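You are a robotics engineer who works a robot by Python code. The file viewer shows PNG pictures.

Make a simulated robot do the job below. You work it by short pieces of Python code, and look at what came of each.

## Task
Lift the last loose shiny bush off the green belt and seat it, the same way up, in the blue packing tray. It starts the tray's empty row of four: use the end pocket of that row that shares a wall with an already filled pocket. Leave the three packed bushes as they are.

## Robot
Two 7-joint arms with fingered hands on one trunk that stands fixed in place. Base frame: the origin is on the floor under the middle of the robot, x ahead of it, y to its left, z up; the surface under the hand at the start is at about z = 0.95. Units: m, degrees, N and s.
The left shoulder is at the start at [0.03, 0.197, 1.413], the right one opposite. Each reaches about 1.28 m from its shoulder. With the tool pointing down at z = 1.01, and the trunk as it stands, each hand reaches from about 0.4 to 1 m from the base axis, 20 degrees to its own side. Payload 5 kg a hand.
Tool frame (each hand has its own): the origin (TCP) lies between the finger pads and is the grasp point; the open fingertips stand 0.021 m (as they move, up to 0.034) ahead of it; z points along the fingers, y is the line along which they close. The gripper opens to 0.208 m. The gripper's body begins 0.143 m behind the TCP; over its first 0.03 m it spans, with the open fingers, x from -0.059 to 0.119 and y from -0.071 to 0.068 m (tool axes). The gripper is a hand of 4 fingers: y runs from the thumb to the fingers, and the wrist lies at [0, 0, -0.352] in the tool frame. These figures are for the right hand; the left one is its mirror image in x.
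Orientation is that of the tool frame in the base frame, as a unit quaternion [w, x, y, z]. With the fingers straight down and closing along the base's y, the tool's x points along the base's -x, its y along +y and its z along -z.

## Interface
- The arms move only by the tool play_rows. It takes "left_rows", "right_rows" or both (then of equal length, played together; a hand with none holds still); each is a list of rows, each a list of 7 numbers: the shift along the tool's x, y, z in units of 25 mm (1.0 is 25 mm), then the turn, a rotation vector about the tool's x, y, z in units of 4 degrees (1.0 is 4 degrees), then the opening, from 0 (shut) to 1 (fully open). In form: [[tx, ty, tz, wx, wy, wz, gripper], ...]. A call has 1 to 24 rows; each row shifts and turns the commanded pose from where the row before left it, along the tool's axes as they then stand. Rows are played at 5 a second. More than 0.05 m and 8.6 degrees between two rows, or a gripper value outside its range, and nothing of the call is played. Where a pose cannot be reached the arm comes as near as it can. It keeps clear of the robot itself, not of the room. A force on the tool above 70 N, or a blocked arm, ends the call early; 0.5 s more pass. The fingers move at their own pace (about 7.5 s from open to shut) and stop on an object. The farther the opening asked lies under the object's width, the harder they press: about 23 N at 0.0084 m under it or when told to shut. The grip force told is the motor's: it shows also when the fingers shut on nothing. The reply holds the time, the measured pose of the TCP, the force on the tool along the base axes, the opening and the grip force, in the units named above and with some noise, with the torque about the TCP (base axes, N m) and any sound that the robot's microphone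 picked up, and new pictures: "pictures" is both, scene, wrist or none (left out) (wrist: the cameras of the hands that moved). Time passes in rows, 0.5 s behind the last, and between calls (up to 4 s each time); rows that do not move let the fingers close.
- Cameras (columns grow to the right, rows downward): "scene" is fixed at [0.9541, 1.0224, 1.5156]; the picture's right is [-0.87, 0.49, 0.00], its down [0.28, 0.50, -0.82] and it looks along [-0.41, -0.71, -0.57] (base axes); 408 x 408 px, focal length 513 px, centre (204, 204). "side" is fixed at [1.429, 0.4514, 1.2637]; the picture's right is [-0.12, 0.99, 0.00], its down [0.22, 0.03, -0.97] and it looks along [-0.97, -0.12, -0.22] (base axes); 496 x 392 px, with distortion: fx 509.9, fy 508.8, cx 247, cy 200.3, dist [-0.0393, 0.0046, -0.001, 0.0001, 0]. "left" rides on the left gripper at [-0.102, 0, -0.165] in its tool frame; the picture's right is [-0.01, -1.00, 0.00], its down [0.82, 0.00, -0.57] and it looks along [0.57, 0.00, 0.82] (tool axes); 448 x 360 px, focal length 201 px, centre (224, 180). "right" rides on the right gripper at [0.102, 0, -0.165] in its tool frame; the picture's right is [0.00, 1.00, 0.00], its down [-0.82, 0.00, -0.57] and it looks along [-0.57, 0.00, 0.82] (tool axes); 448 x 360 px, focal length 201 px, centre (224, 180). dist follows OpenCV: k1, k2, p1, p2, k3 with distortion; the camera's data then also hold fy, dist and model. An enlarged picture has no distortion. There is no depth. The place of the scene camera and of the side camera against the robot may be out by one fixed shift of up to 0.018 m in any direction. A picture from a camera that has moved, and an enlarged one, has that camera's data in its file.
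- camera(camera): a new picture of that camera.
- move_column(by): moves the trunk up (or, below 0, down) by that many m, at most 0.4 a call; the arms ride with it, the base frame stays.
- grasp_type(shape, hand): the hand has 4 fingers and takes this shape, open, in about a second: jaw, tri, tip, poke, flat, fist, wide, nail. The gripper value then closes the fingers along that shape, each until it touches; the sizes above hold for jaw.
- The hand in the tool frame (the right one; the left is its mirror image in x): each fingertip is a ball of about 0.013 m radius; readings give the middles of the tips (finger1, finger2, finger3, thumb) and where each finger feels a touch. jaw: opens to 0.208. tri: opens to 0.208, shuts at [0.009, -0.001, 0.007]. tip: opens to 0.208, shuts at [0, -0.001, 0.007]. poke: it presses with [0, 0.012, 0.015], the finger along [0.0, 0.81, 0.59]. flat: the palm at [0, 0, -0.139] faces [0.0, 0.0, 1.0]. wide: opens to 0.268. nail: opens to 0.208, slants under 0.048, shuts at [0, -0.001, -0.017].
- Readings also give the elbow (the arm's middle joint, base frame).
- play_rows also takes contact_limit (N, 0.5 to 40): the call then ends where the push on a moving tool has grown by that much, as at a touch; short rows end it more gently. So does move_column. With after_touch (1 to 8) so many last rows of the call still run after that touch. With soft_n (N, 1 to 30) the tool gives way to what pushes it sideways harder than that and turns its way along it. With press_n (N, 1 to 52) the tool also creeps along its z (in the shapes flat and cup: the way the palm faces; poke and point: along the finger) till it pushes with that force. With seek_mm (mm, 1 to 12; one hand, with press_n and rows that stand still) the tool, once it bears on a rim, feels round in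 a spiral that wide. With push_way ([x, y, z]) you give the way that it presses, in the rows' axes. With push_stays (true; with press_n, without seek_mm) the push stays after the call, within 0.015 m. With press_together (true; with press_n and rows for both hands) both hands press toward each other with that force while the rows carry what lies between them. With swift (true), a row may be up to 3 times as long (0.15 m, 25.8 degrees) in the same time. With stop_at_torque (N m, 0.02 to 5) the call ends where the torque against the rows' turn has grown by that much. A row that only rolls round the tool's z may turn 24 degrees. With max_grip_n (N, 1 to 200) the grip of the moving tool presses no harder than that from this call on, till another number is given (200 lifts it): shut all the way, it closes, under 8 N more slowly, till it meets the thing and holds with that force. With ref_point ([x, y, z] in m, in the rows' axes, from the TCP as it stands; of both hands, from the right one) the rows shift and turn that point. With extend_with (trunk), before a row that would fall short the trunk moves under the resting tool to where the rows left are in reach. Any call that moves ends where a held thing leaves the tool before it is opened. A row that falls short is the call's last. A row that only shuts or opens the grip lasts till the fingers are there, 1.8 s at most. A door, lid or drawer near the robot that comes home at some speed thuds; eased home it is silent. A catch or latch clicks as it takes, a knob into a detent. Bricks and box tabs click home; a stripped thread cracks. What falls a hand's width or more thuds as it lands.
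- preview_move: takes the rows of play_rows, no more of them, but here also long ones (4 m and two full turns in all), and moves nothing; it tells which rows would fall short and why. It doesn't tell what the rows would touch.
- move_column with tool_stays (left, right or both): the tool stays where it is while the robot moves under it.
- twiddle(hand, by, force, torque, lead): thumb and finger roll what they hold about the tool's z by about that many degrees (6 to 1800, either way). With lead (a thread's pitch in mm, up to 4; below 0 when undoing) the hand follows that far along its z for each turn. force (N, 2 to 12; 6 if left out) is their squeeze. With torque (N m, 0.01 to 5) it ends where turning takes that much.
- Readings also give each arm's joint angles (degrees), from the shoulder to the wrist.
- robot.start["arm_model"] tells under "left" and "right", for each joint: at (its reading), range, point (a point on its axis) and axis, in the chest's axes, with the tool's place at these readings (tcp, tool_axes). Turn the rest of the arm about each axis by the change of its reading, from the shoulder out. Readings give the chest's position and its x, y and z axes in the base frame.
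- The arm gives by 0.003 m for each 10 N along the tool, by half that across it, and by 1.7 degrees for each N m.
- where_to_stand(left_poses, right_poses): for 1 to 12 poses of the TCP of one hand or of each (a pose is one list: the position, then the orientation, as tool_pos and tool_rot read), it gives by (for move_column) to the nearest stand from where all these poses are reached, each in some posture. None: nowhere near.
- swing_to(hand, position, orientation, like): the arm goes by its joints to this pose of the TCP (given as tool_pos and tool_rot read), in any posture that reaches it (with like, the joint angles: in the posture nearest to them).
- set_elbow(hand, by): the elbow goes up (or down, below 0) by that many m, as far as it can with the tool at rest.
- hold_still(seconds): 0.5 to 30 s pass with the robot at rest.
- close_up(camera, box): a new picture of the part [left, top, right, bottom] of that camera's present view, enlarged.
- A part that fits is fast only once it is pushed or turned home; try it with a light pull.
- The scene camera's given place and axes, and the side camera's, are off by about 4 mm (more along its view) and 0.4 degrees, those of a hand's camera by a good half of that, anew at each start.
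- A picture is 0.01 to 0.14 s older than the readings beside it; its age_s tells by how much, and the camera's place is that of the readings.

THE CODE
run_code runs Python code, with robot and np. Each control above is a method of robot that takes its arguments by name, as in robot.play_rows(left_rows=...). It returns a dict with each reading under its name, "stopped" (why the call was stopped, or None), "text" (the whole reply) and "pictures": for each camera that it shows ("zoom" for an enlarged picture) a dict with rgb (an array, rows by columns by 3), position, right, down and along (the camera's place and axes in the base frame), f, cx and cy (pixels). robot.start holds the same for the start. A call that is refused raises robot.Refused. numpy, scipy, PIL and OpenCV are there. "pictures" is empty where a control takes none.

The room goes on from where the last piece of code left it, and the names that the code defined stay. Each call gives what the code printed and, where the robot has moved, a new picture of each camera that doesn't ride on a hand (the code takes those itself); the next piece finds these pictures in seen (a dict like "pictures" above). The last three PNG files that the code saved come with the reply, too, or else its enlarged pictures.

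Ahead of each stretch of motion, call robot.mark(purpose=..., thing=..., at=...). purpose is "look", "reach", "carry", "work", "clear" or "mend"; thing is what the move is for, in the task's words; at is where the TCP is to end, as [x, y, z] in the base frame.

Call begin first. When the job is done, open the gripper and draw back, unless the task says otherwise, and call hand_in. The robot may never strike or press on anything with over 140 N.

Request:
begin()

```text
The code runs in /workdir/runs/start0.
time: 0.0
left_tool_pos: [0.4669, 0.5997, 1.2137]
left_tool_rot: [0.0, 0.001, 1.0, -0.001]
left_contact_force: [-0.7, 0.6, -0.8]
left_moment: [0.01, 0.0, 0.01]
left_grip_width: 0.2079
left_finger_force: 0.0
left_shape: jaw
left_fingertips: [[-0.0363, 0.118, 0.0081], [0.0003, 0.1176, 0.0071], [0.0378, 0.1175, 0.0074], [-0.0004, -0.1194, 0.0053]]
left_joint angles: [23.3, 10.9, -15.1, 108.4, -17.0, 49.7, 61.9]
left_elbow: [0.1474, 0.4142, 1.8247]
right_tool_pos: [0.7194, 0.0928, 1.1932]
right_tool_rot: [-0.001, 0.0, 1.0, -0.001]
right_contact_force: [-0.9, 0.3, -0.1]
right_moment: [0.0, -0.02, -0.02]
right_grip_width: 0.2081
right_finger_force: 0.1
right_shape: jaw
right_fingertips: [[0.0367, 0.1153, 0.0089], [0.0002, 0.1151, 0.0086], [-0.0361, 0.1158, 0.0094], [0.0002, -0.1193, 0.005]]
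right_joint angles: [-26.3, 48.8, -2.5, 81.5, -19.0, 59.5, -54.4]
right_elbow: [0.3778, -0.1345, 1.7359]
trunk travel left (down, up): [-0.265, 0.225]
chest position: [0.0061, 0.0038, 1.4106]
chest axes: [[1.0, 0.0002, -0.0036], [-0.0002, 1.0, -0.0023], [0.0036, 0.0023, 1.0]]
at 0 s; pictures: scene, side
```

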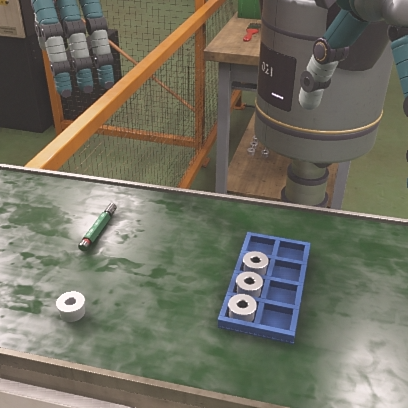

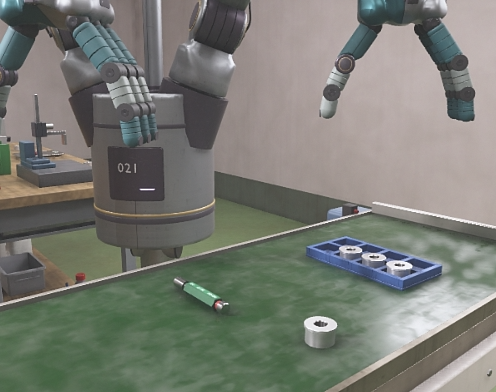

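```python
from PIL import Image
import json
print(robot.start.keys())
for k,v in robot.start['pictures'].items():
    print(k,{a:b for a,b in v.items() if a!='rgb'})
print(robot.start['arm_model'])
def sv(p,name): Image.fromarray(np.asarray(p['rgb']).astype(np.uint8)).save(name)
z1=robot.close_up(camera='scene',box=[205,220,330,345])['pictures']; print(z1.keys())
z1=z1['zoom']; print({a:b for a,b in z1.items() if a!='rgb'}, z1['rgb'].shape)
z2=robot.close_up(camera='side',box=[295,205,455,325])['pictures']['zoom']
print({a:b for a,b in z2.items() if a!='rgb'}, z2['rgb'].shape)
sv(z1,'a.png');sv(z2,'b.png')
```

```text
dict_keys(['stopped', 'text', 'time', 'left_tool_pos', 'left_tool_rot', 'left_contact_force', 'left_moment', 'left_grip_width', 'left_finger_force', 'left_shape', 'left_fingertips', 'left_joint angles', 'left_elbow', 'right_tool_pos', 'right_tool_rot', 'right_contact_force', 'right_moment', 'right_grip_width', 'right_finger_force', 'right_shape', 'right_fingertips', 'right_joint angles', 'right_elbow', 'trunk travel left (down, up)', 'chest position', 'chest axes', 'pictures', 'arm_model'])
scene {'position': array([0.9541, 1.0224, 1.5156]), 'right': array([-0.8693,  0.4944,  0.    ]), 'down': array([ 0.2833,  0.4981, -0.8195]), 'along': array([-0.4051, -0.7124, -0.573 ]), 'f': 513.2, 'cx': 204.0, 'cy': 204.0, 'age_s': 0.101}
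right {'position': array([0.6176, 0.0918, 1.3574]), 'right': array([ 0.0039,  1.    , -0.0012]), 'down': array([ 0.8218, -0.0026,  0.5698]), 'along': array([ 0.5698, -0.0033, -0.8217]), 'f': 201.2, 'cx': 224.0, 'cy': 180.0, 'age_s': 0.02}
left {'position': array([0.5687, 0.6004, 1.379 ]), 'right': array([ 6.3e-03, -1.0e+00,  7.0e-04]), 'down': array([-0.8199, -0.0048,  0.5724]), 'along': array([-0.5724, -0.0041, -0.8199]), 'f': 201.2, 'cx': 224.0, 'cy': 180.0, 'age_s': 0.029}
side {'position': array([1.429 , 0.4514, 1.2637]), 'right': array([-0.121 ,  0.9927,  0.    ]), 'down': array([ 0.2204,  0.0269, -0.975 ]), 'along': array([-0.9679, -0.118 , -0.222 ]), 'f': 509.9, 'cx': 247.0, 'cy': 200.3, 'fy': 508.8, 'dist': array([-0.0393,  0.0046, -0.001 ,  0.0001,  0.    ]), 'model': 'radial', 'age_s': 0.09}
{'left': {'at': [23.28, 10.89, -15.1, 108.36, -16.97, 49.67, 61.91], 'range': [[-129.0, 129.0], [-84.0, 118.0], [-147.0, 147.0], [2.0, 147.0], [-164.0, 164.0], [-115.0, 115.0], [-172.0, 172.0]], 'point': [[0.0256, 0.133, -0.1651], [0.025, 0.1936, 0.0023], [0.0494, 0.2517, 0.1312], [0.1396, 0.4094, 0.4158], [0.2526, 0.4841, 0.3567], [0.4557, 0.5926, 0.164], [0.4562, 0.5928, 0.094]], 'axis': [[-0.0033, 0.3407, 0.9402], [-0.3941, 0.8636, -0.3144], [-0.1703, -0.4048, -0.8984], [-0.6158, 0.7555, -0.2237], [-0.6765, -0.3614, 0.6417], [-0.4711, 0.8821, 0.0002], [-0.0063, -0.0036, 1.0]], 'slides': [False, False, False, False, False, False, False], 'tcp': [0.4579, 0.5938, -0.1881], 'tool_axes': [[-1.0, -0.0003, -0.0063], [-0.0003, 1.0, 0.0036], [0.0063, 0.0036, -1.0]]}, 'right': {'at': [-26.29, 48.81, -2.5, 81.5, -18.99, 59.54, -54.44], 'range': [[-129.0, 129.0], [-84.0, 118.0], [-147.0, 147.0], [2.0, 147.0], [-164.0, 164.0], [-115.0, 115.0], [-172.0, 172.0]], 'point': [[0.0256, -0.1387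, -0.1657], [0.025, -0.2002, 0.0014], [0.1214, -0.1879, 0.1069], [0.3728, -0.1379, 0.3267], [0.4971, -0.0662, 0.2912], [0.7085, 0.0849, 0.1408], [0.7089, 0.0852, 0.0708]], 'axis': [[0.0033, 0.3451, -0.9386], [-0.4439, 0.8415, 0.3078], [0.6721, 0.0855, 0.7356], [-0.4177, 0.864, 0.2812], [0.7041, 0.5034, -0.5008], [-0.5819, 0.8133, -0.0005], [0.006, 0.0037, -1.0]], 'slides': [False, False, False, False, False, False, False], 'tcp': [0.7106, 0.0862, -0.2114], 'tool_axes': [[-1.0, -0.0003, -0.006], [-0.0003, 1.0, 0.0037], [0.006, 0.0037, -1.0]]}}
dict_keys(['zoom'])
{'position': array([0.9541, 1.0224, 1.5156]), 'right': array([-0.8693,  0.4944,  0.    ]), 'down': array([ 0.2833,  0.4981, -0.8195]), 'along': array([-0.4051, -0.7124, -0.573 ]), 'f': 1675.0, 'cx': -3.3, 'cy': -52.2, 'age_s': 0.101} (408, 408, 3)
{'position': array([1.429 , 0.4514, 1.2637]), 'right': array([-0.121 ,  0.9927,  0.    ]), 'down': array([ 0.2204,  0.0269, -0.975 ]), 'along': array([-0.9679, -0.118 , -0.222 ]), 'f': 1562.2, 'cx': -147.2, 'cy': -6.7, 'age_s': 0.09} (388, 496, 3)
at 0 s; pictures: a.png, b.png
```

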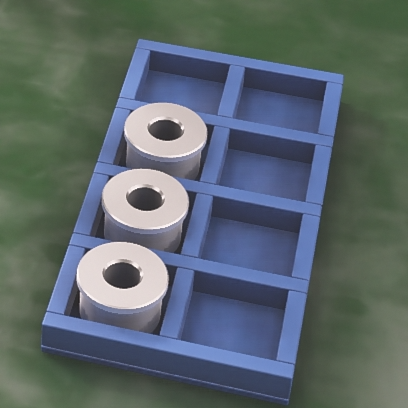

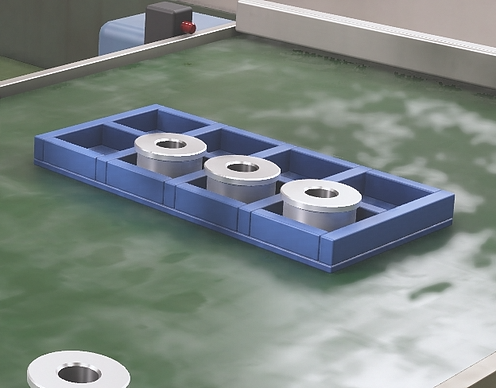

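```python
z3=robot.close_up(camera='scene',box=[37,272,105,340])['pictures']['zoom']
z4=robot.close_up(camera='side',box=[279,299,362,365])['pictures']['zoom']
for z in (z3,z4): print({a:b for a,b in z.items() if a!='rgb'}, z['rgb'].shape)
sv(z3,'a.png');sv(z4,'b.png')
L0=robot.camera(camera='left')['pictures']['left'];R0=robot.camera(camera='right')['pictures']['right']
Image.fromarray(np.hstack([L0['rgb'],R0['rgb']])).resize((1792,720),Image.LANCZOS).save('c.png')
```

```text
{'position': array([0.9541, 1.0224, 1.5156]), 'right': array([-0.8693,  0.4944,  0.    ]), 'down': array([ 0.2833,  0.4981, -0.8195]), 'along': array([-0.4051, -0.7124, -0.573 ]), 'f': 3079.0, 'cx': 1002.0, 'cy': -408.0, 'age_s': 0.101} (408, 408, 3)
{'position': array([1.429 , 0.4514, 1.2637]), 'right': array([-0.121 ,  0.9927,  0.    ]), 'down': array([ 0.2204,  0.0269, -0.975 ]), 'along': array([-0.9679, -0.118 , -0.222 ]), 'f': 2947.6, 'cx': -179.4, 'cy': -573.2, 'age_s': 0.09} (388, 496, 3)
at 0 s; pictures: a.png, b.png, c.png
```

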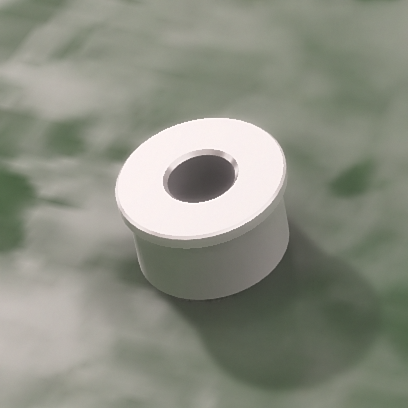

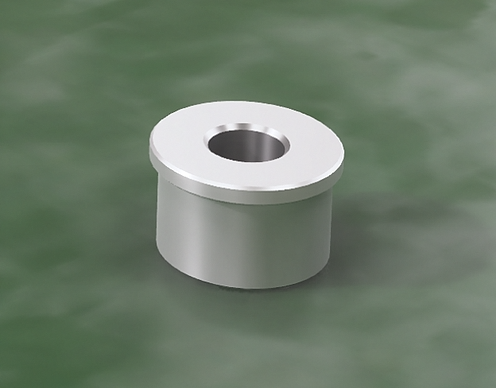

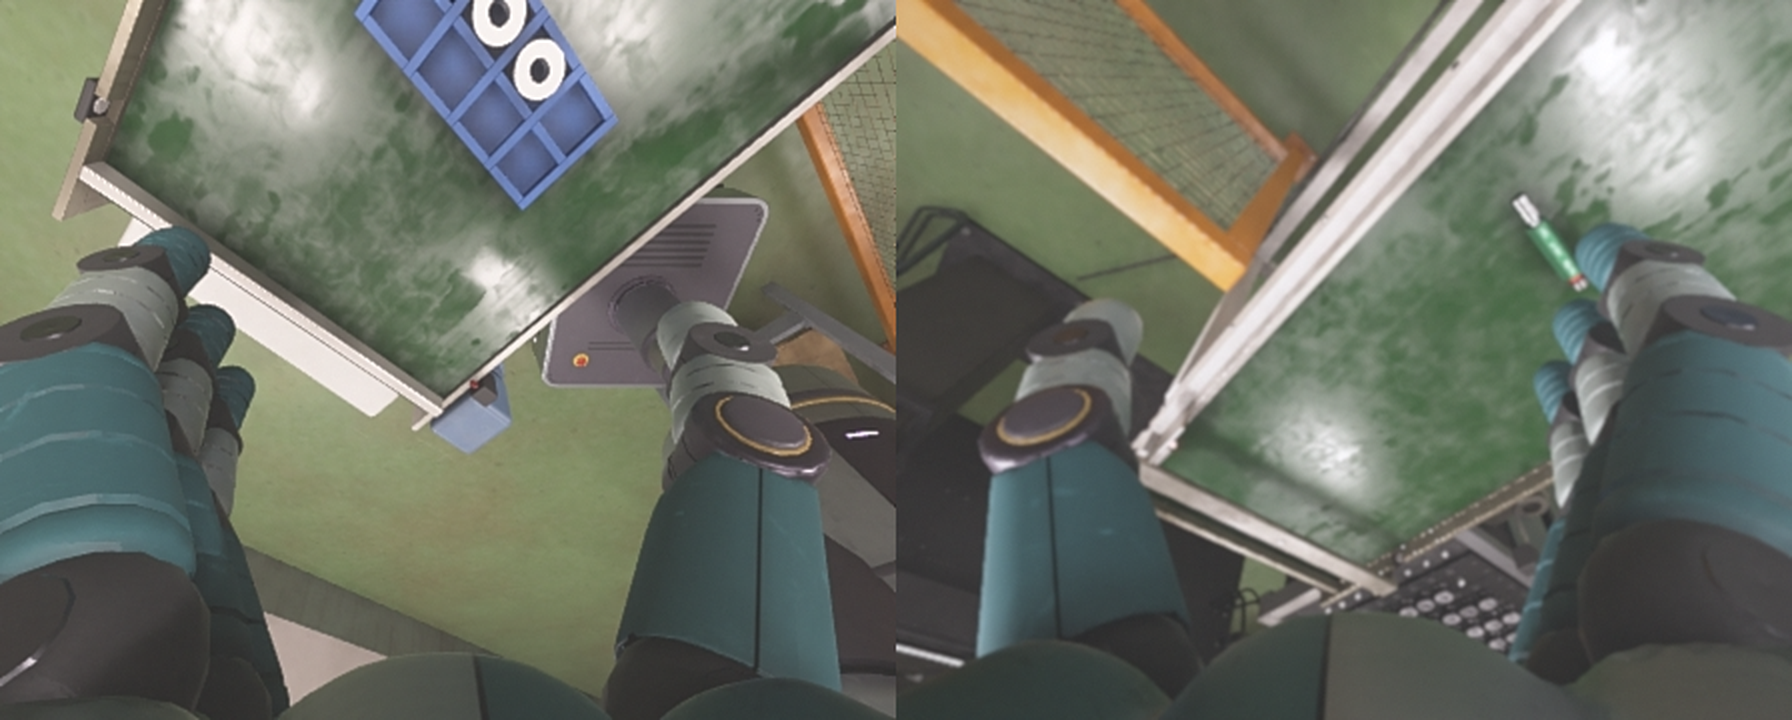

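```python
def ray(p,u,v):
    d=p['along']+p['right']*(u-p['cx'])/p['f']+p['down']*(v-p['cy'])/p.get('fy',p['f'])
    return np.array(p['position']),d/np.linalg.norm(d)
def tri(*rs):
    A=np.zeros((3,3));b=np.zeros(3)
    for o,d in rs:
        M=np.eye(3)-np.outer(d,d);A+=M;b+=M@o
    x=np.linalg.solve(A,b)
    return x,[np.linalg.norm(np.cross(x-o,d)) for o,d in rs]
def onz(p,u,v,z):
    o,d=ray(p,u,v);return o+d*(z-o[2])/d[2]
def proj(p,X):
    d=np.asarray(X)-p['position'];w=d@p['along']
    return np.stack([p['cx']+p['f']*(d@p['right'])/w,p['cy']+p.get('fy',p['f'])*(d@p['down'])/w],-1)
np.set_printoptions(precision=4,suppress=True)
for n,a,b in [('A',(139,39),(34,137)),('B',(343,74),(158,104)),('C',(294,375),(454,193)),('D',(42,322),(331,239)),('b1',(166,128),(170,144)),('b2',(145,196),(242,167)),('b3',(122,273),(321,193))]:
    print(n,tri(ray(z1,*a),ray(z2,*b)))
print('bush',tri(ray(z3,201,176),ray(z4,247,142)))
zl=robot.close_up(camera='left',box=[170,0,320,120])['pictures']['zoom']
print({a:b for a,b in zl.items() if a!='rgb'}, zl['rgb'].shape)
def big(p,name,s=2): Image.fromarray(p['rgb']).resize((p['rgb'].shape[1]*s,p['rgb'].shape[0]*s),Image.BICUBIC).save(name)
big(zl,'a.png');big(z1,'b.png');big(z2,'c.png')
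```

```text
A (array([0.5445, 0.4531, 0.9739]), [np.float64(0.0036409927345992933), np.float64(0.0036409927345994204)])
B (array([0.4706, 0.53  , 0.9748]), [np.float64(0.003561701964431142), np.float64(0.0035617019644311673)])
C (array([0.6145, 0.6748, 0.9748]), [np.float64(0.003324349911735967), np.float64(0.00332434991173578)])
D (array([0.6906, 0.5985, 0.9753]), [np.float64(0.0033862792412312818), np.float64(0.0033862792412312505)])
b1 (array([0.5797, 0.5289, 0.9844]), [np.float64(0.003429245939474189), np.float64(0.003429245939473871)])
b2 (array([0.6153, 0.564 , 0.9849]), [np.float64(0.0031294817699947493), np.float64(0.003129481769994902)])
b3 (array([0.6509, 0.5993, 0.9849]), [np.float64(0.0030105011637586994), np.float64(0.0030105011637586755)])
bush (array([0.8612, 0.4725, 0.9822]), [np.float64(0.0024258711195231436), np.float64(0.0024258711195231297)])
{'position': array([0.5687, 0.6004, 1.379 ]), 'right': array([ 0.0063, -1.    ,  0.0007]), 'down': array([-0.8199, -0.0048,  0.5724]), 'along': array([-0.5724, -0.0041, -0.8199]), 'f': 600.8, 'cx': 161.3, 'cy': 537.6, 'age_s': 0.029} (360, 448, 3)
at 0 s; pictures: a.png, b.png, c.png
```

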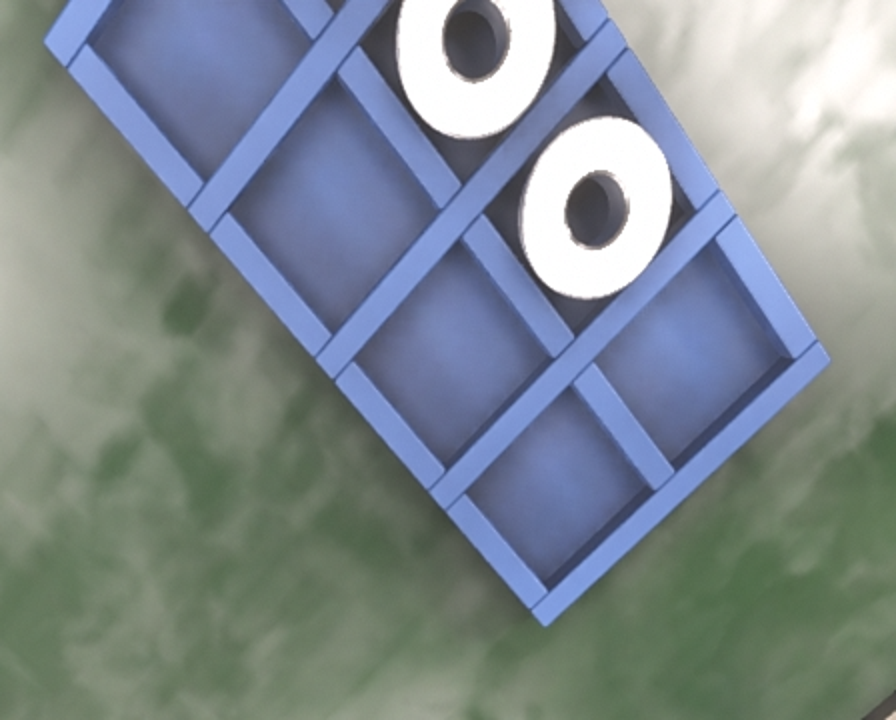

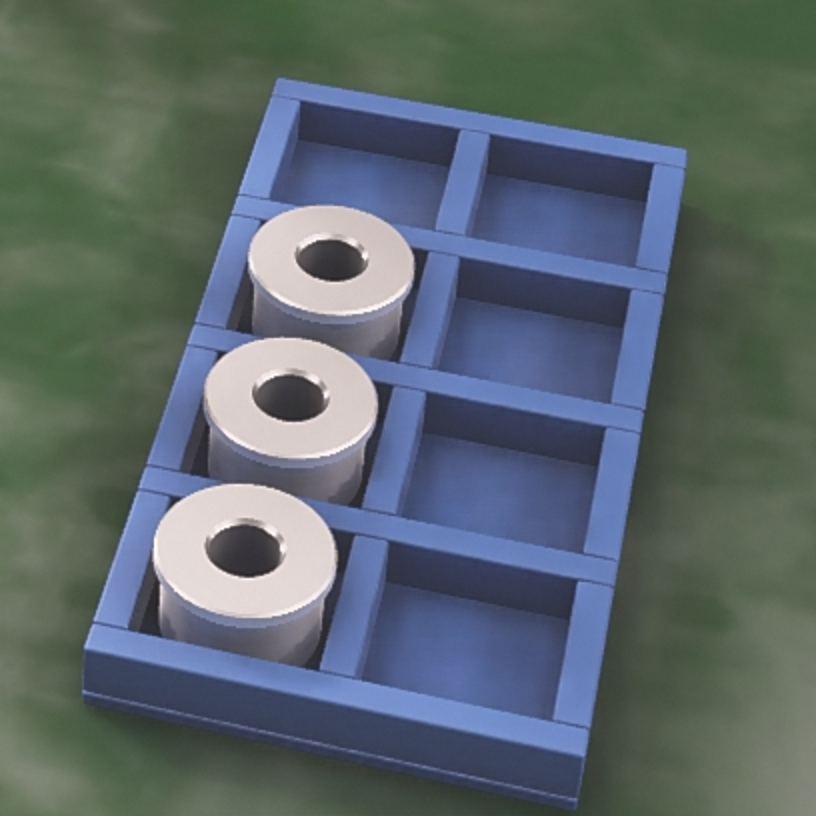

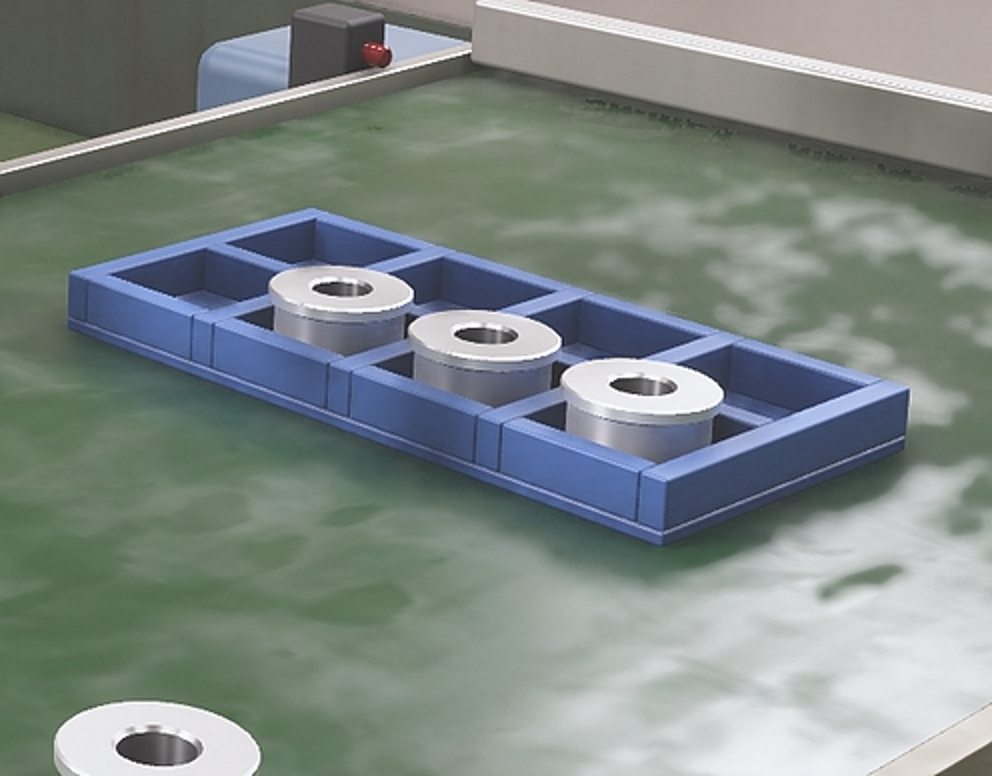

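```python
from scipy.optimize import least_squares
from scipy.spatial.transform import Rotation as Rot
from scipy.ndimage import map_coordinates, gaussian_filter
import cv2
# tray points: (i_u, w_u, i_v, w_v, level) level 0 = top, 1 = bottom, 2 = bush top
obs_scene=[((0,0,0,0,0),(278,78)),((0,0,2,1,0),(686,149)),((4,1,2,1,0),(586,753)),((4,1,0,0,0),(85,646)),
 ((1,0,0,0,0),(238,195)),((1,1,0,0,0),(232,213)),((2,0,0,0,0),(194,323)),((2,1,0,0,0),(188,343)),((3,0,0,0,0),(146,466)),((3,1,0,0,0),(139,488)),((4,0,0,0,0),(93,622)),
 ((1,0,2,1,0),(667,272)),((1,1,2,1,0),(664,293)),((2,0,2,1,0),(645,409)),((2,1,2,1,0),(642,432)),((3,0,2,1,0),(618,561)),((3,1,2,1,0),(615,585)),((4,0,2,1,0),(589,728)),
 ((3,1,1,1,0),(388,541)),((3,1,2,0,0),(578,579)),((4,0,2,0,0),(553,720)),((4,0,1,1,0),(356,678)),
 ((4,1,0,0,1),(83,702)),((4,1,2,1,1),(577,809)),((1.5,.5,.5,.5,2),(331,257)),((2.5,.5,.5,.5,2),(291,395)),((3.5,.5,.5,.5,2),(245,547))]
obs_side=[((0,0,0,0,0),(69,273)),((0,0,2,1,0),(315,207)),((4,1,2,1,0),(909,388)),((4,1,0,0,0),(664,479)),((0,0,0,0,1),(69,329)),((4,1,0,0,1),(662,545)),((4,1,2,1,1),(905,449)),
 ((1.5,.5,.5,.5,2),(341,288)),((2.5,.5,.5,.5,2),(485,334)),((3.5,.5,.5,.5,2),(643,385))]
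obs_left=[((0,0,0,0,0),(831,360)),((0,0,2,1,0),(546,628)),((0,1,0,0,0),(818,340)),((0,1,2,1,0),(531,610)),((1,0,2,1,0),(446,510)),((1,1,2,1,0),(429,490)),((2,0,2,1,0),(334,379)),((2,1,2,1,0),(315,357)),((3,0,2,1,0),(209,233)),((3,1,2,1,0),(187,208)),((4,0,2,1,0),(67,67)),((4,1,2,1,0),(44,41)),
 ((1,0,0,0,0),(736,214)),((1,1,0,0,0),(722,191)),((2,0,0,0,0),(627,46)),((2,1,0,0,0),(610,19)),((1.5,.5,.5,.5,2),(596,209)),((2.5,.5,.5,.5,2),(476,40))]
def adj(p,dp,dr):
    q=dict(p);R=Rot.from_rotvec(dr).as_matrix()
    q['position']=p['position']+dp
    for k in('right','down','along'): q[k]=R@p[k]
    return q
def traypt(T,k):
    x,y,z,yaw,p,w,h,bt=T
    u=k[0]*p+k[1]*w;v=k[2]*p+k[3]*w
    return np.array([x+u*np.cos(yaw)-v*np.sin(yaw),y+u*np.sin(yaw)+v*np.cos(yaw),z+(0,-h,bt)[k[4]]])
def res(x):
    T=x[:8];sh=x[8:11];r=[]
    for i,(p,ob) in enumerate([(z1,obs_scene),(z2,obs_side),(zl,obs_left)]):
        c=x[11+6*i:17+6*i]
        q=adj(p,c[:3]+(sh if i<2 else 0),c[3:])
        for k,uv in ob: r+=list((proj(q,traypt(T,k))-np.array(uv)/2)/0.6)
        s=1 if i<2 else .55
        r+=list(c[:3]/(0.003*s))+list(c[3:]/(np.radians(0.3)*s))
    r+=list(sh/0.009)
    return np.array(r)
x0=np.r_[0.5445,0.4531,0.974,np.radians(45),0.05,0.008,0.017,0.01,np.zeros(21)]
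s=least_squares(res,x0,x_scale=0.01);X=s.x
print(X[:8],np.degrees(X[3]),'shift',X[8:11]);print(X[11:].reshape(3,6));print(np.sqrt(np.mean(s.fun**2)),np.abs(s.fun).max())
print(np.sqrt(np.diag(np.linalg.inv(s.jac.T@s.jac)))[:11])
SC=lambda p:adj(p,X[11:14]+X[8:11],X[14:17]); SD=lambda p:adj(p,X[17:20]+X[8:11],X[20:23])
print('bush',tri(ray(SC(z3),201,176),ray(SD(z4),247,142)))
print('pocket',traypt(X[:8],(3.5,.5,1.5,.5,0)))
```

```text
[0.5399 0.4501 0.9692 0.7844 0.0499 0.0075 0.0172 0.0101] 44.941101742805614 shift [ 0.0002 -0.0023 -0.005 ]
[[-0.0007 -0.0014  0.0015  0.0012  0.0091  0.0015]
 [ 0.0007  0.0012 -0.002   0.0007  0.0007  0.0008]
 [-0.      0.0001  0.0002 -0.0005 -0.0016 -0.0015]]
0.7274872229300475 1.9542179930821628
[0.002  0.0021 0.0028 0.0022 0.0003 0.0001 0.0002 0.0002 0.0042 0.0032
 0.0028]
bush (array([0.8574, 0.4696, 0.9757]), [np.float64(0.00022938468987974462), np.float64(0.00022938468987996268)])
pocket [0.6106 0.6318 0.9692]
at 0 s; pictures: none, as the robot has not moved
```

```python
def circ(c,r,n=90):
    a=np.linspace(0,2*np.pi,n);return np.array(c)+np.c_[r*np.cos(a),r*np.sin(a),0*a]
def overlay(p,curves,s=2,pts=()):
    im=cv2.resize(np.ascontiguousarray(p['rgb']),None,fx=s,fy=s,interpolation=cv2.INTER_CUBIC)
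    for c in curves:
        cv2.polylines(im,[np.round((proj(p,c)*s-.5)*16).astype(np.int32)],False,(255,0,0),1,cv2.LINE_AA,4)
    for c,r in pts:
        uv=proj(p,c)*s-.5;rr=r*p['f']/((c-p['position'])@p['along'])*s
        cv2.circle(im,tuple(int(a) for a in np.round(uv*16)),int(rr*16),(255,255,0),1,cv2.LINE_AA,4)
    return im
B=np.array([0.8574,0.4696,0.9757])
def bushc(B): return [circ(B-[0,0,.0007],.0200),circ(B-[0,0,.004],.0200),circ(B-[0,0,.024],.018),circ(B,.0087)]
Image.fromarray(overlay(SC(z3),bushc(B))).save('a.png');Image.fromarray(overlay(SD(z4),bushc(B))).save('b.png')
def Rq(q): return Rot.from_quat([q[1],q[2],q[3],q[0]])
def qR(R): q=R.as_quat();return [q[3],q[0],q[1],q[2]]
Rdown=Rq([0,0,1,0])
Rg=Rot.from_euler('z',-45,degrees=True)*Rdown
print(Rg.as_matrix())
def rows_from(p0,R0,poses,g):
    rows=[];p=np.array(p0,float);R=R0
    for i,(pp,RR) in enumerate(poses):
        t=R.inv().apply(np.array(pp)-p)/0.025;w=np.degrees((R.inv()*RR).as_rotvec())/4
        rows.append([*map(float,t),*map(float,w),float(g[i] if hasattr(g,'__len__') else g)]);p=np.array(pp);R=RR
    return rows
p0=np.array(robot.start['left_tool_pos']);R0=Rq(robot.start['left_tool_rot'])
P=np.array([0.6106,0.6318,0.9692])
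print(robot.preview_move(left_rows=rows_from(p0,R0,[(B+[0,0,.08],Rg),(B+[0,0,.01],Rg),(B+[0,0,.08],Rg),(P+[0,0,.08],Rg),(P+[0,0,.02],Rg)],.4))['text'])
```

```text
[[-0.7071  0.7071  0.    ]
 [ 0.7071  0.7071  0.    ]
 [ 0.      0.     -1.    ]]
every row is in reach
left fingertips at the last pose, as now bent (base frame): [[0.718, 0.688, 0.985], [0.692, 0.714, 0.985], [0.665, 0.74, 0.985], [0.524, 0.546, 0.987]]
at 0 s; pictures: scene, side, a.png, b.png
```

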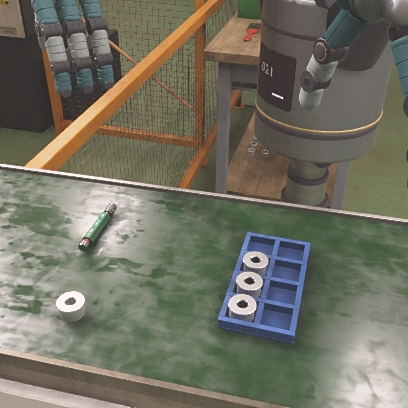

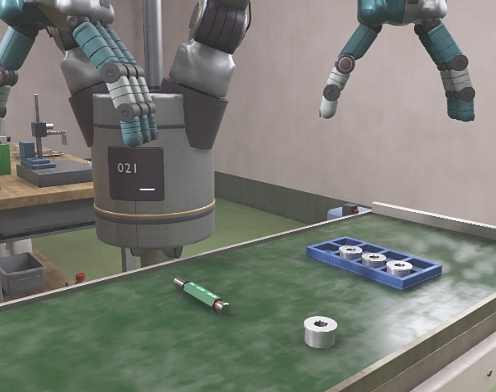

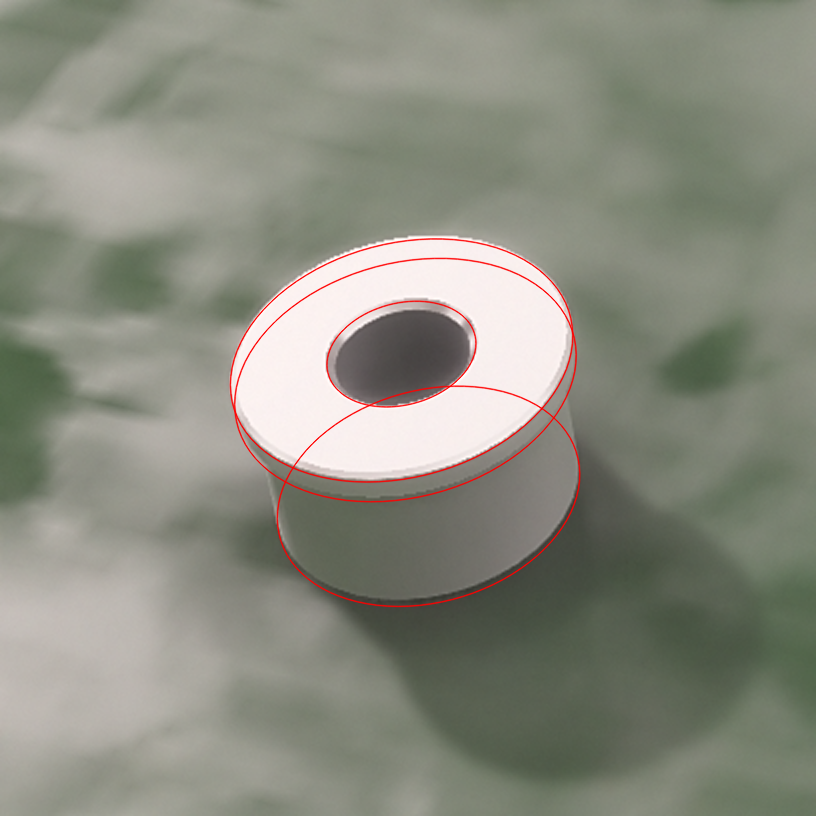

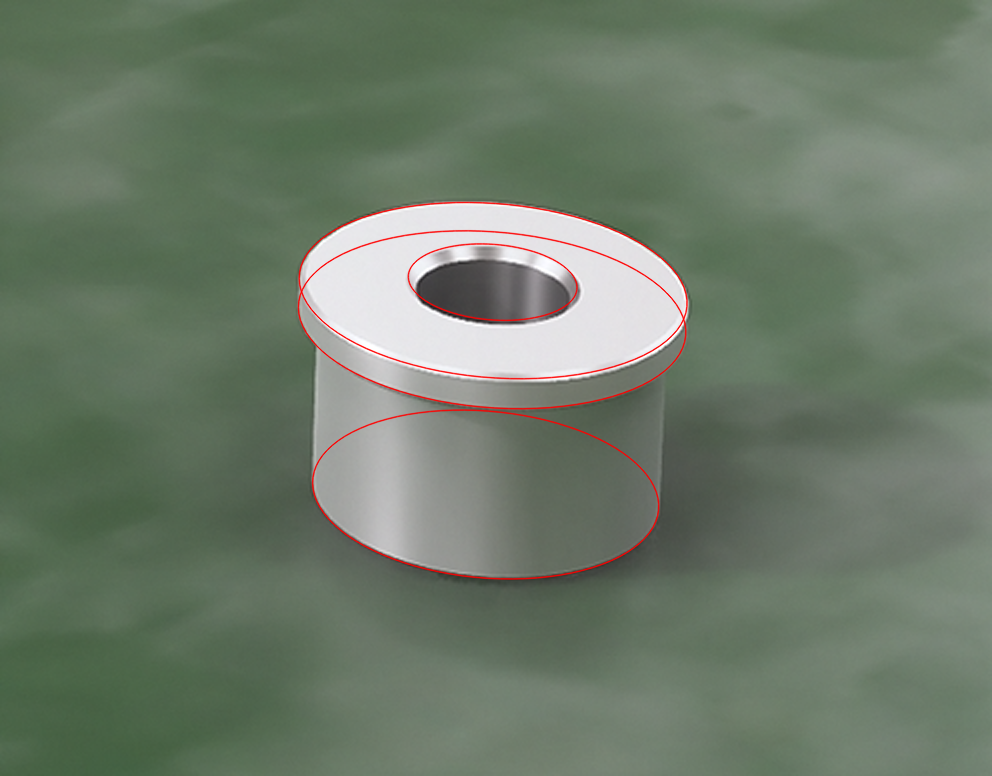

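```python
from scipy.spatial.transform import Slerp
def ease(n): t=np.arange(1,n+1)/n; return t*t*(3-2*t)
def show(r):
    print('stopped',r['stopped']); print('\n'.join(l for l in r['text'].split('\n') if not l.startswith('right_')))
pre=B+[0,0,.065]
robot.mark(purpose='reach',thing='loose shiny bush',at=[float(a) for a in B+[0,0,.015]])
r=robot.grasp_type(shape='tip',hand='left');show(r)
p0=np.array(r['left_tool_pos']);R0=Rq(r['left_tool_rot'])
sl=Slerp([0,1],Rot.concatenate([R0,Rg]))
c=np.array([pre[0]-.02,pre[1]+.006,1.17])
e=ease(22)
poses=[((1-t)**2*p0+2*t*(1-t)*c+t*t*pre,sl(t)) for t in e]
rows=rows_from(p0,R0,poses,0.32)
print(max(np.linalg.norm(a[:3]) for a in rows))
r=robot.play_rows(left_rows=rows,pictures='wrist');show(r)
cmd_p,cmd_R=pre.copy(),Rg
big(r['pictures']['left'],'a.png')
```

```text
stopped None
time: 0.9
left_tool_pos: [0.4672, 0.5999, 1.215]
left_tool_rot: [-0.001, 0.001, 1.0, -0.001]
left_contact_force: [0.0, -0.6, 0.7]
left_moment: [-0.02, 0.0, 0.0]
left_grip_width: 0.208
left_finger_force: 0.1
left_shape: tip
left_fingertips: [[-0.037, 0.1613, -0.0178], [0.0003, 0.1176, 0.0071], [0.0374, 0.1623, -0.0178], [-0.0004, -0.1194, 0.0053]]
left_joint angles: [23.2, 10.9, -15.1, 108.3, -17.0, 49.7, 62.0]
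left_elbow: [0.1474, 0.4142, 1.8247]
trunk travel left (down, up): [-0.265, 0.225]
chest position: [0.0062, 0.0037, 1.4106]
chest axes: [[1.0, 0.0, -0.0036], [0.0, 1.0, -0.0023], [0.0036, 0.0023, 1.0]]
1.4623761146229812
stopped None
time: 6.3
left_tool_pos: [0.8568, 0.4696, 1.0441]
left_tool_rot: [-0.001, 0.379, 0.925, 0.001]
left_contact_force: [0.7, 0.4, 1.0]
left_moment: [0.03, -0.07, 0.0]
left_grip_width: 0.0661
left_finger_force: 0.1
left_shape: tip
left_fingertips: [[-0.0365, 0.1639, -0.0203], [0.0002, 0.0458, 0.0079], [0.0372, 0.1643, -0.0202], [-0.0004, -0.0499, 0.0059]]
left_joint angles: [16.6, 59.3, -1.8, 52.5, -19.9, 63.1, 36.2]
left_elbow: [0.4455, 0.3842, 1.5641]
left joints allow a turn about the tool's z of: [220.0, -150.0]
trunk travel left (down, up): [-0.265, 0.225]
chest position: [0.0067, 0.0026, 1.4113]
chest axes: [[1.0, 0.0, -0.0048], [0.0, 1.0, -0.0018], [0.0048, 0.0018, 1.0]]
at 6 s; pictures: scene, side, a.png
```

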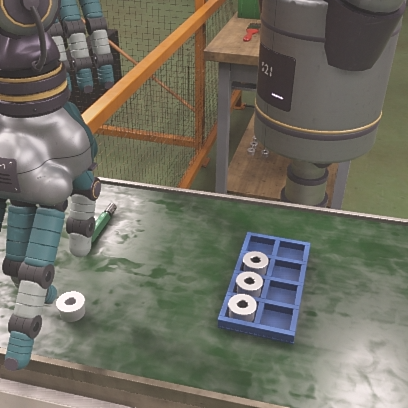

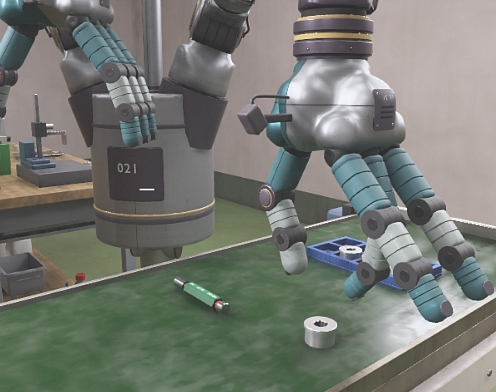

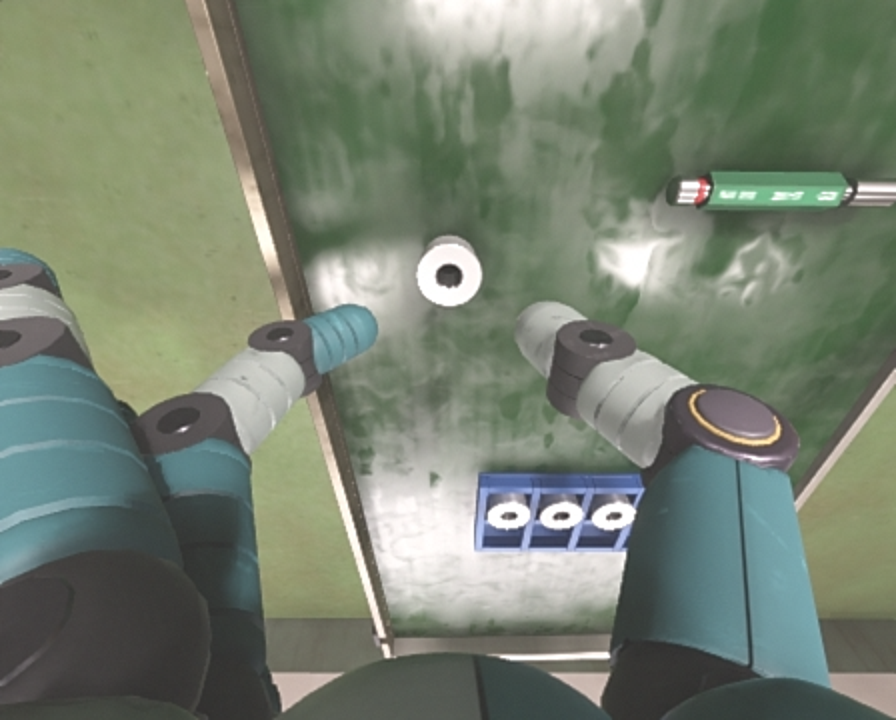

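```python
rr=robot.close_up(camera='left',box=[160,95,290,200]);print(rr['text']);h1=rr['pictures']['zoom']
print({a:b for a,b in h1.items() if a!='rgb'})
print({a:b for a,b in r['pictures']['left'].items() if a!='rgb'})
s1=robot.close_up(camera='side',box=[250,235,400,355])['pictures']['zoom']
c1=robot.close_up(camera='scene',box=[10,215,125,330])['pictures']['zoom']
tp=np.array(r['left_tool_pos']);tR=Rq(r['left_tool_rot']);tips=[tp+tR.apply(r['left_fingertips'][i]) for i in(1,3)]
print(tips)
for p,n in((h1,'a'),(SD(s1),'b'),(SC(c1),'c')):
    Image.fromarray(overlay(p,bushc(B),pts=[(t,.013) for t in tips])).save(n+'.png')
```

```text
3.43 times; it has an f, cx and cy of its own
{'position': array([0.9297, 0.3984, 1.2085]), 'right': array([-0.699 , -0.7151, -0.0011]), 'down': array([-0.5865,  0.5725,  0.573 ]), 'along': array([-0.4091,  0.4012, -0.8196]), 'f': 689.7, 'cx': 220.6, 'cy': 291.4, 'age_s': 0.033}
{'position': array([0.9297, 0.3984, 1.2085]), 'right': array([-0.699 , -0.7151, -0.0011]), 'down': array([-0.5865,  0.5725,  0.573 ]), 'along': array([-0.4091,  0.4012, -0.8196]), 'f': 201.2, 'cx': 224.0, 'cy': 180.0, 'age_s': 0.033}
[array([0.8888, 0.5024, 1.0363]), array([0.8221, 0.4338, 1.0381])]
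at 6 s; pictures: a.png, b.png, c.png
```

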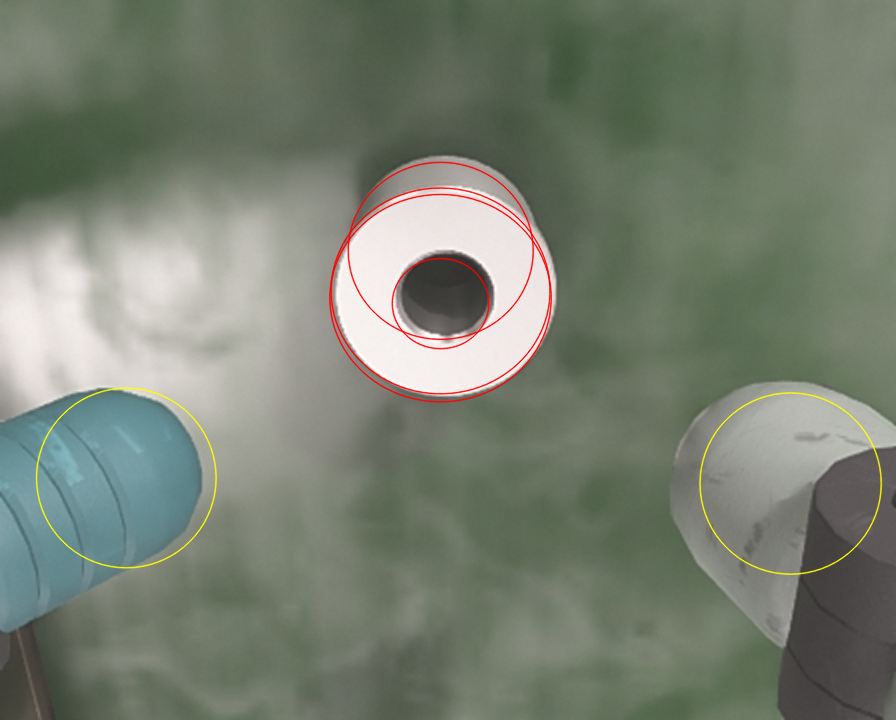

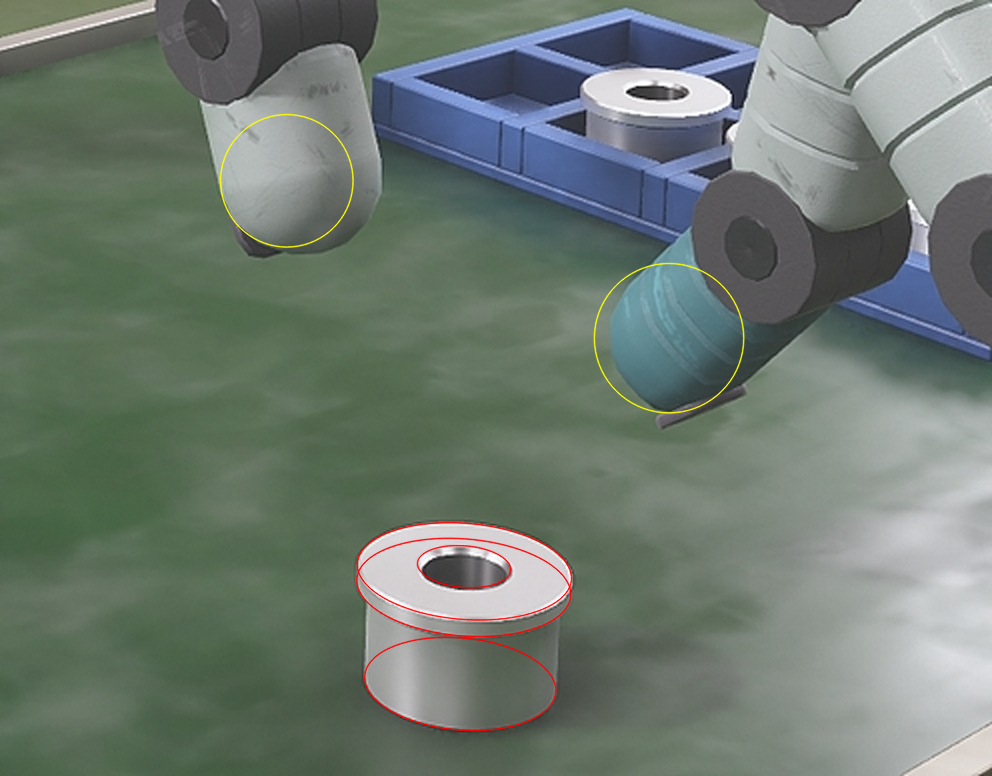

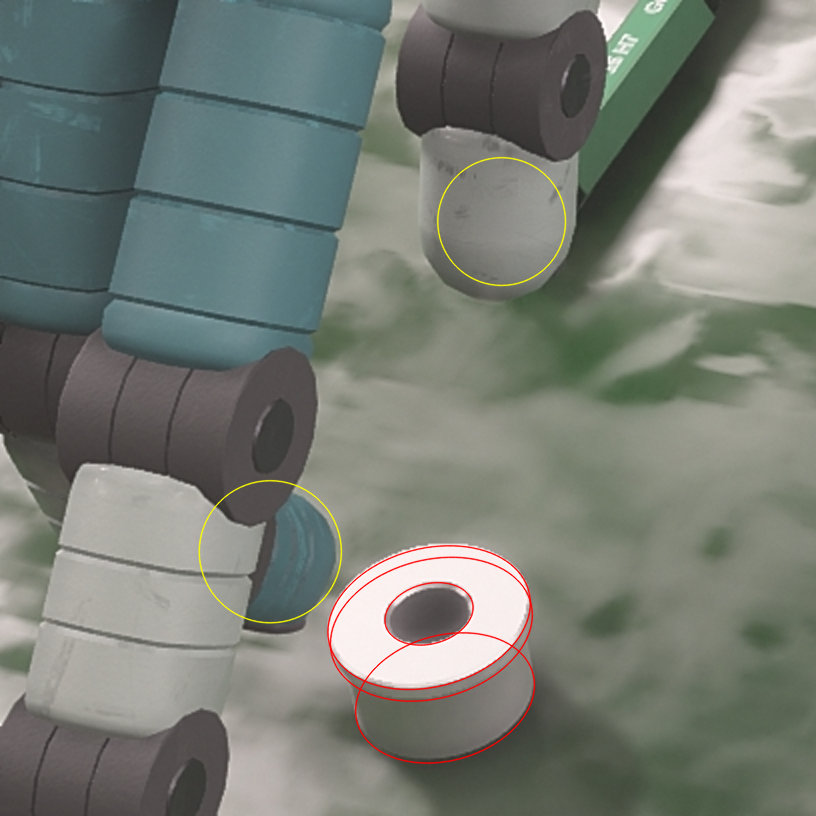

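```python
def cur(r): return np.array(r['left_tool_pos']),Rq(r['left_tool_rot'])
def line(p0,p1,n,g,R=Rg):
    return rows_from(p0,R,[(p0+(p1-p0)*t,R) for t in ease(n)],g)
p=np.array([0.8570,0.4696,1.0438])
G=B+Rg.apply([0,0.0007,0])+[0,0,0.0057]
robot.mark(purpose='reach',thing='loose shiny bush',at=[float(a) for a in G])
r=robot.play_rows(left_rows=line(p,G,8,0.255),pictures='wrist');show(r)
def look(r,Bc,hb,sb,cb,extra=()):
    h=robot.close_up(camera='left',box=hb)['pictures']['zoom']
    s=robot.close_up(camera='side',box=sb)['pictures']['zoom']
    c=robot.close_up(camera='scene',box=cb)['pictures']['zoom']
    tp,tR=cur(r);tips=[tp+tR.apply(r['left_fingertips'][i]) for i in(1,3)]
    print('tips',tips,'cam',h['position'])
    for p,n in((h,'a'),(SD(s),'b'),(SC(c),'c')):
        Image.fromarray(overlay(p,bushc(Bc)+list(extra),pts=[(t,.013) for t in tips])).save(n+'.png')
    return h,s,c
h2,s2,c2=look(r,B,[175,125,273,204],[270,285,375,368],[20,250,120,350])
```

```text
stopped None
time: 8.2
left_tool_pos: [0.8572, 0.4708, 0.9806]
left_tool_rot: [-0.001, 0.379, 0.925, 0.0]
left_contact_force: [-0.5, 0.0, 0.4]
left_moment: [-0.03, -0.02, 0.0]
left_grip_width: 0.0522
left_finger_force: 0.0
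left_shape: tip
left_fingertips: [[-0.0367, 0.1612, -0.0176], [0.0002, 0.0389, 0.0084], [0.0365, 0.1608, -0.0175], [-0.0009, -0.0421, 0.0064]]
left_joint angles: [17.8, 64.0, -2.3, 50.9, -19.7, 59.8, 35.8]
left_elbow: [0.4545, 0.389, 1.5251]
left joints allow a turn about the tool's z of: [220.0, -150.0]
trunk travel left (down, up): [-0.265, 0.225]
chest position: [0.0071, 0.0027, 1.4112]
chest axes: [[1.0, 0.0, -0.0051], [0.0, 1.0, -0.0019], [0.0051, 0.0019, 1.0]]
tips [array([0.8843, 0.4987, 0.9722]), array([0.8283, 0.4402, 0.9742])] cam [0.9316 0.3999 1.1447]
at 8 s; pictures: scene, side, a.png, b.png, c.png
```

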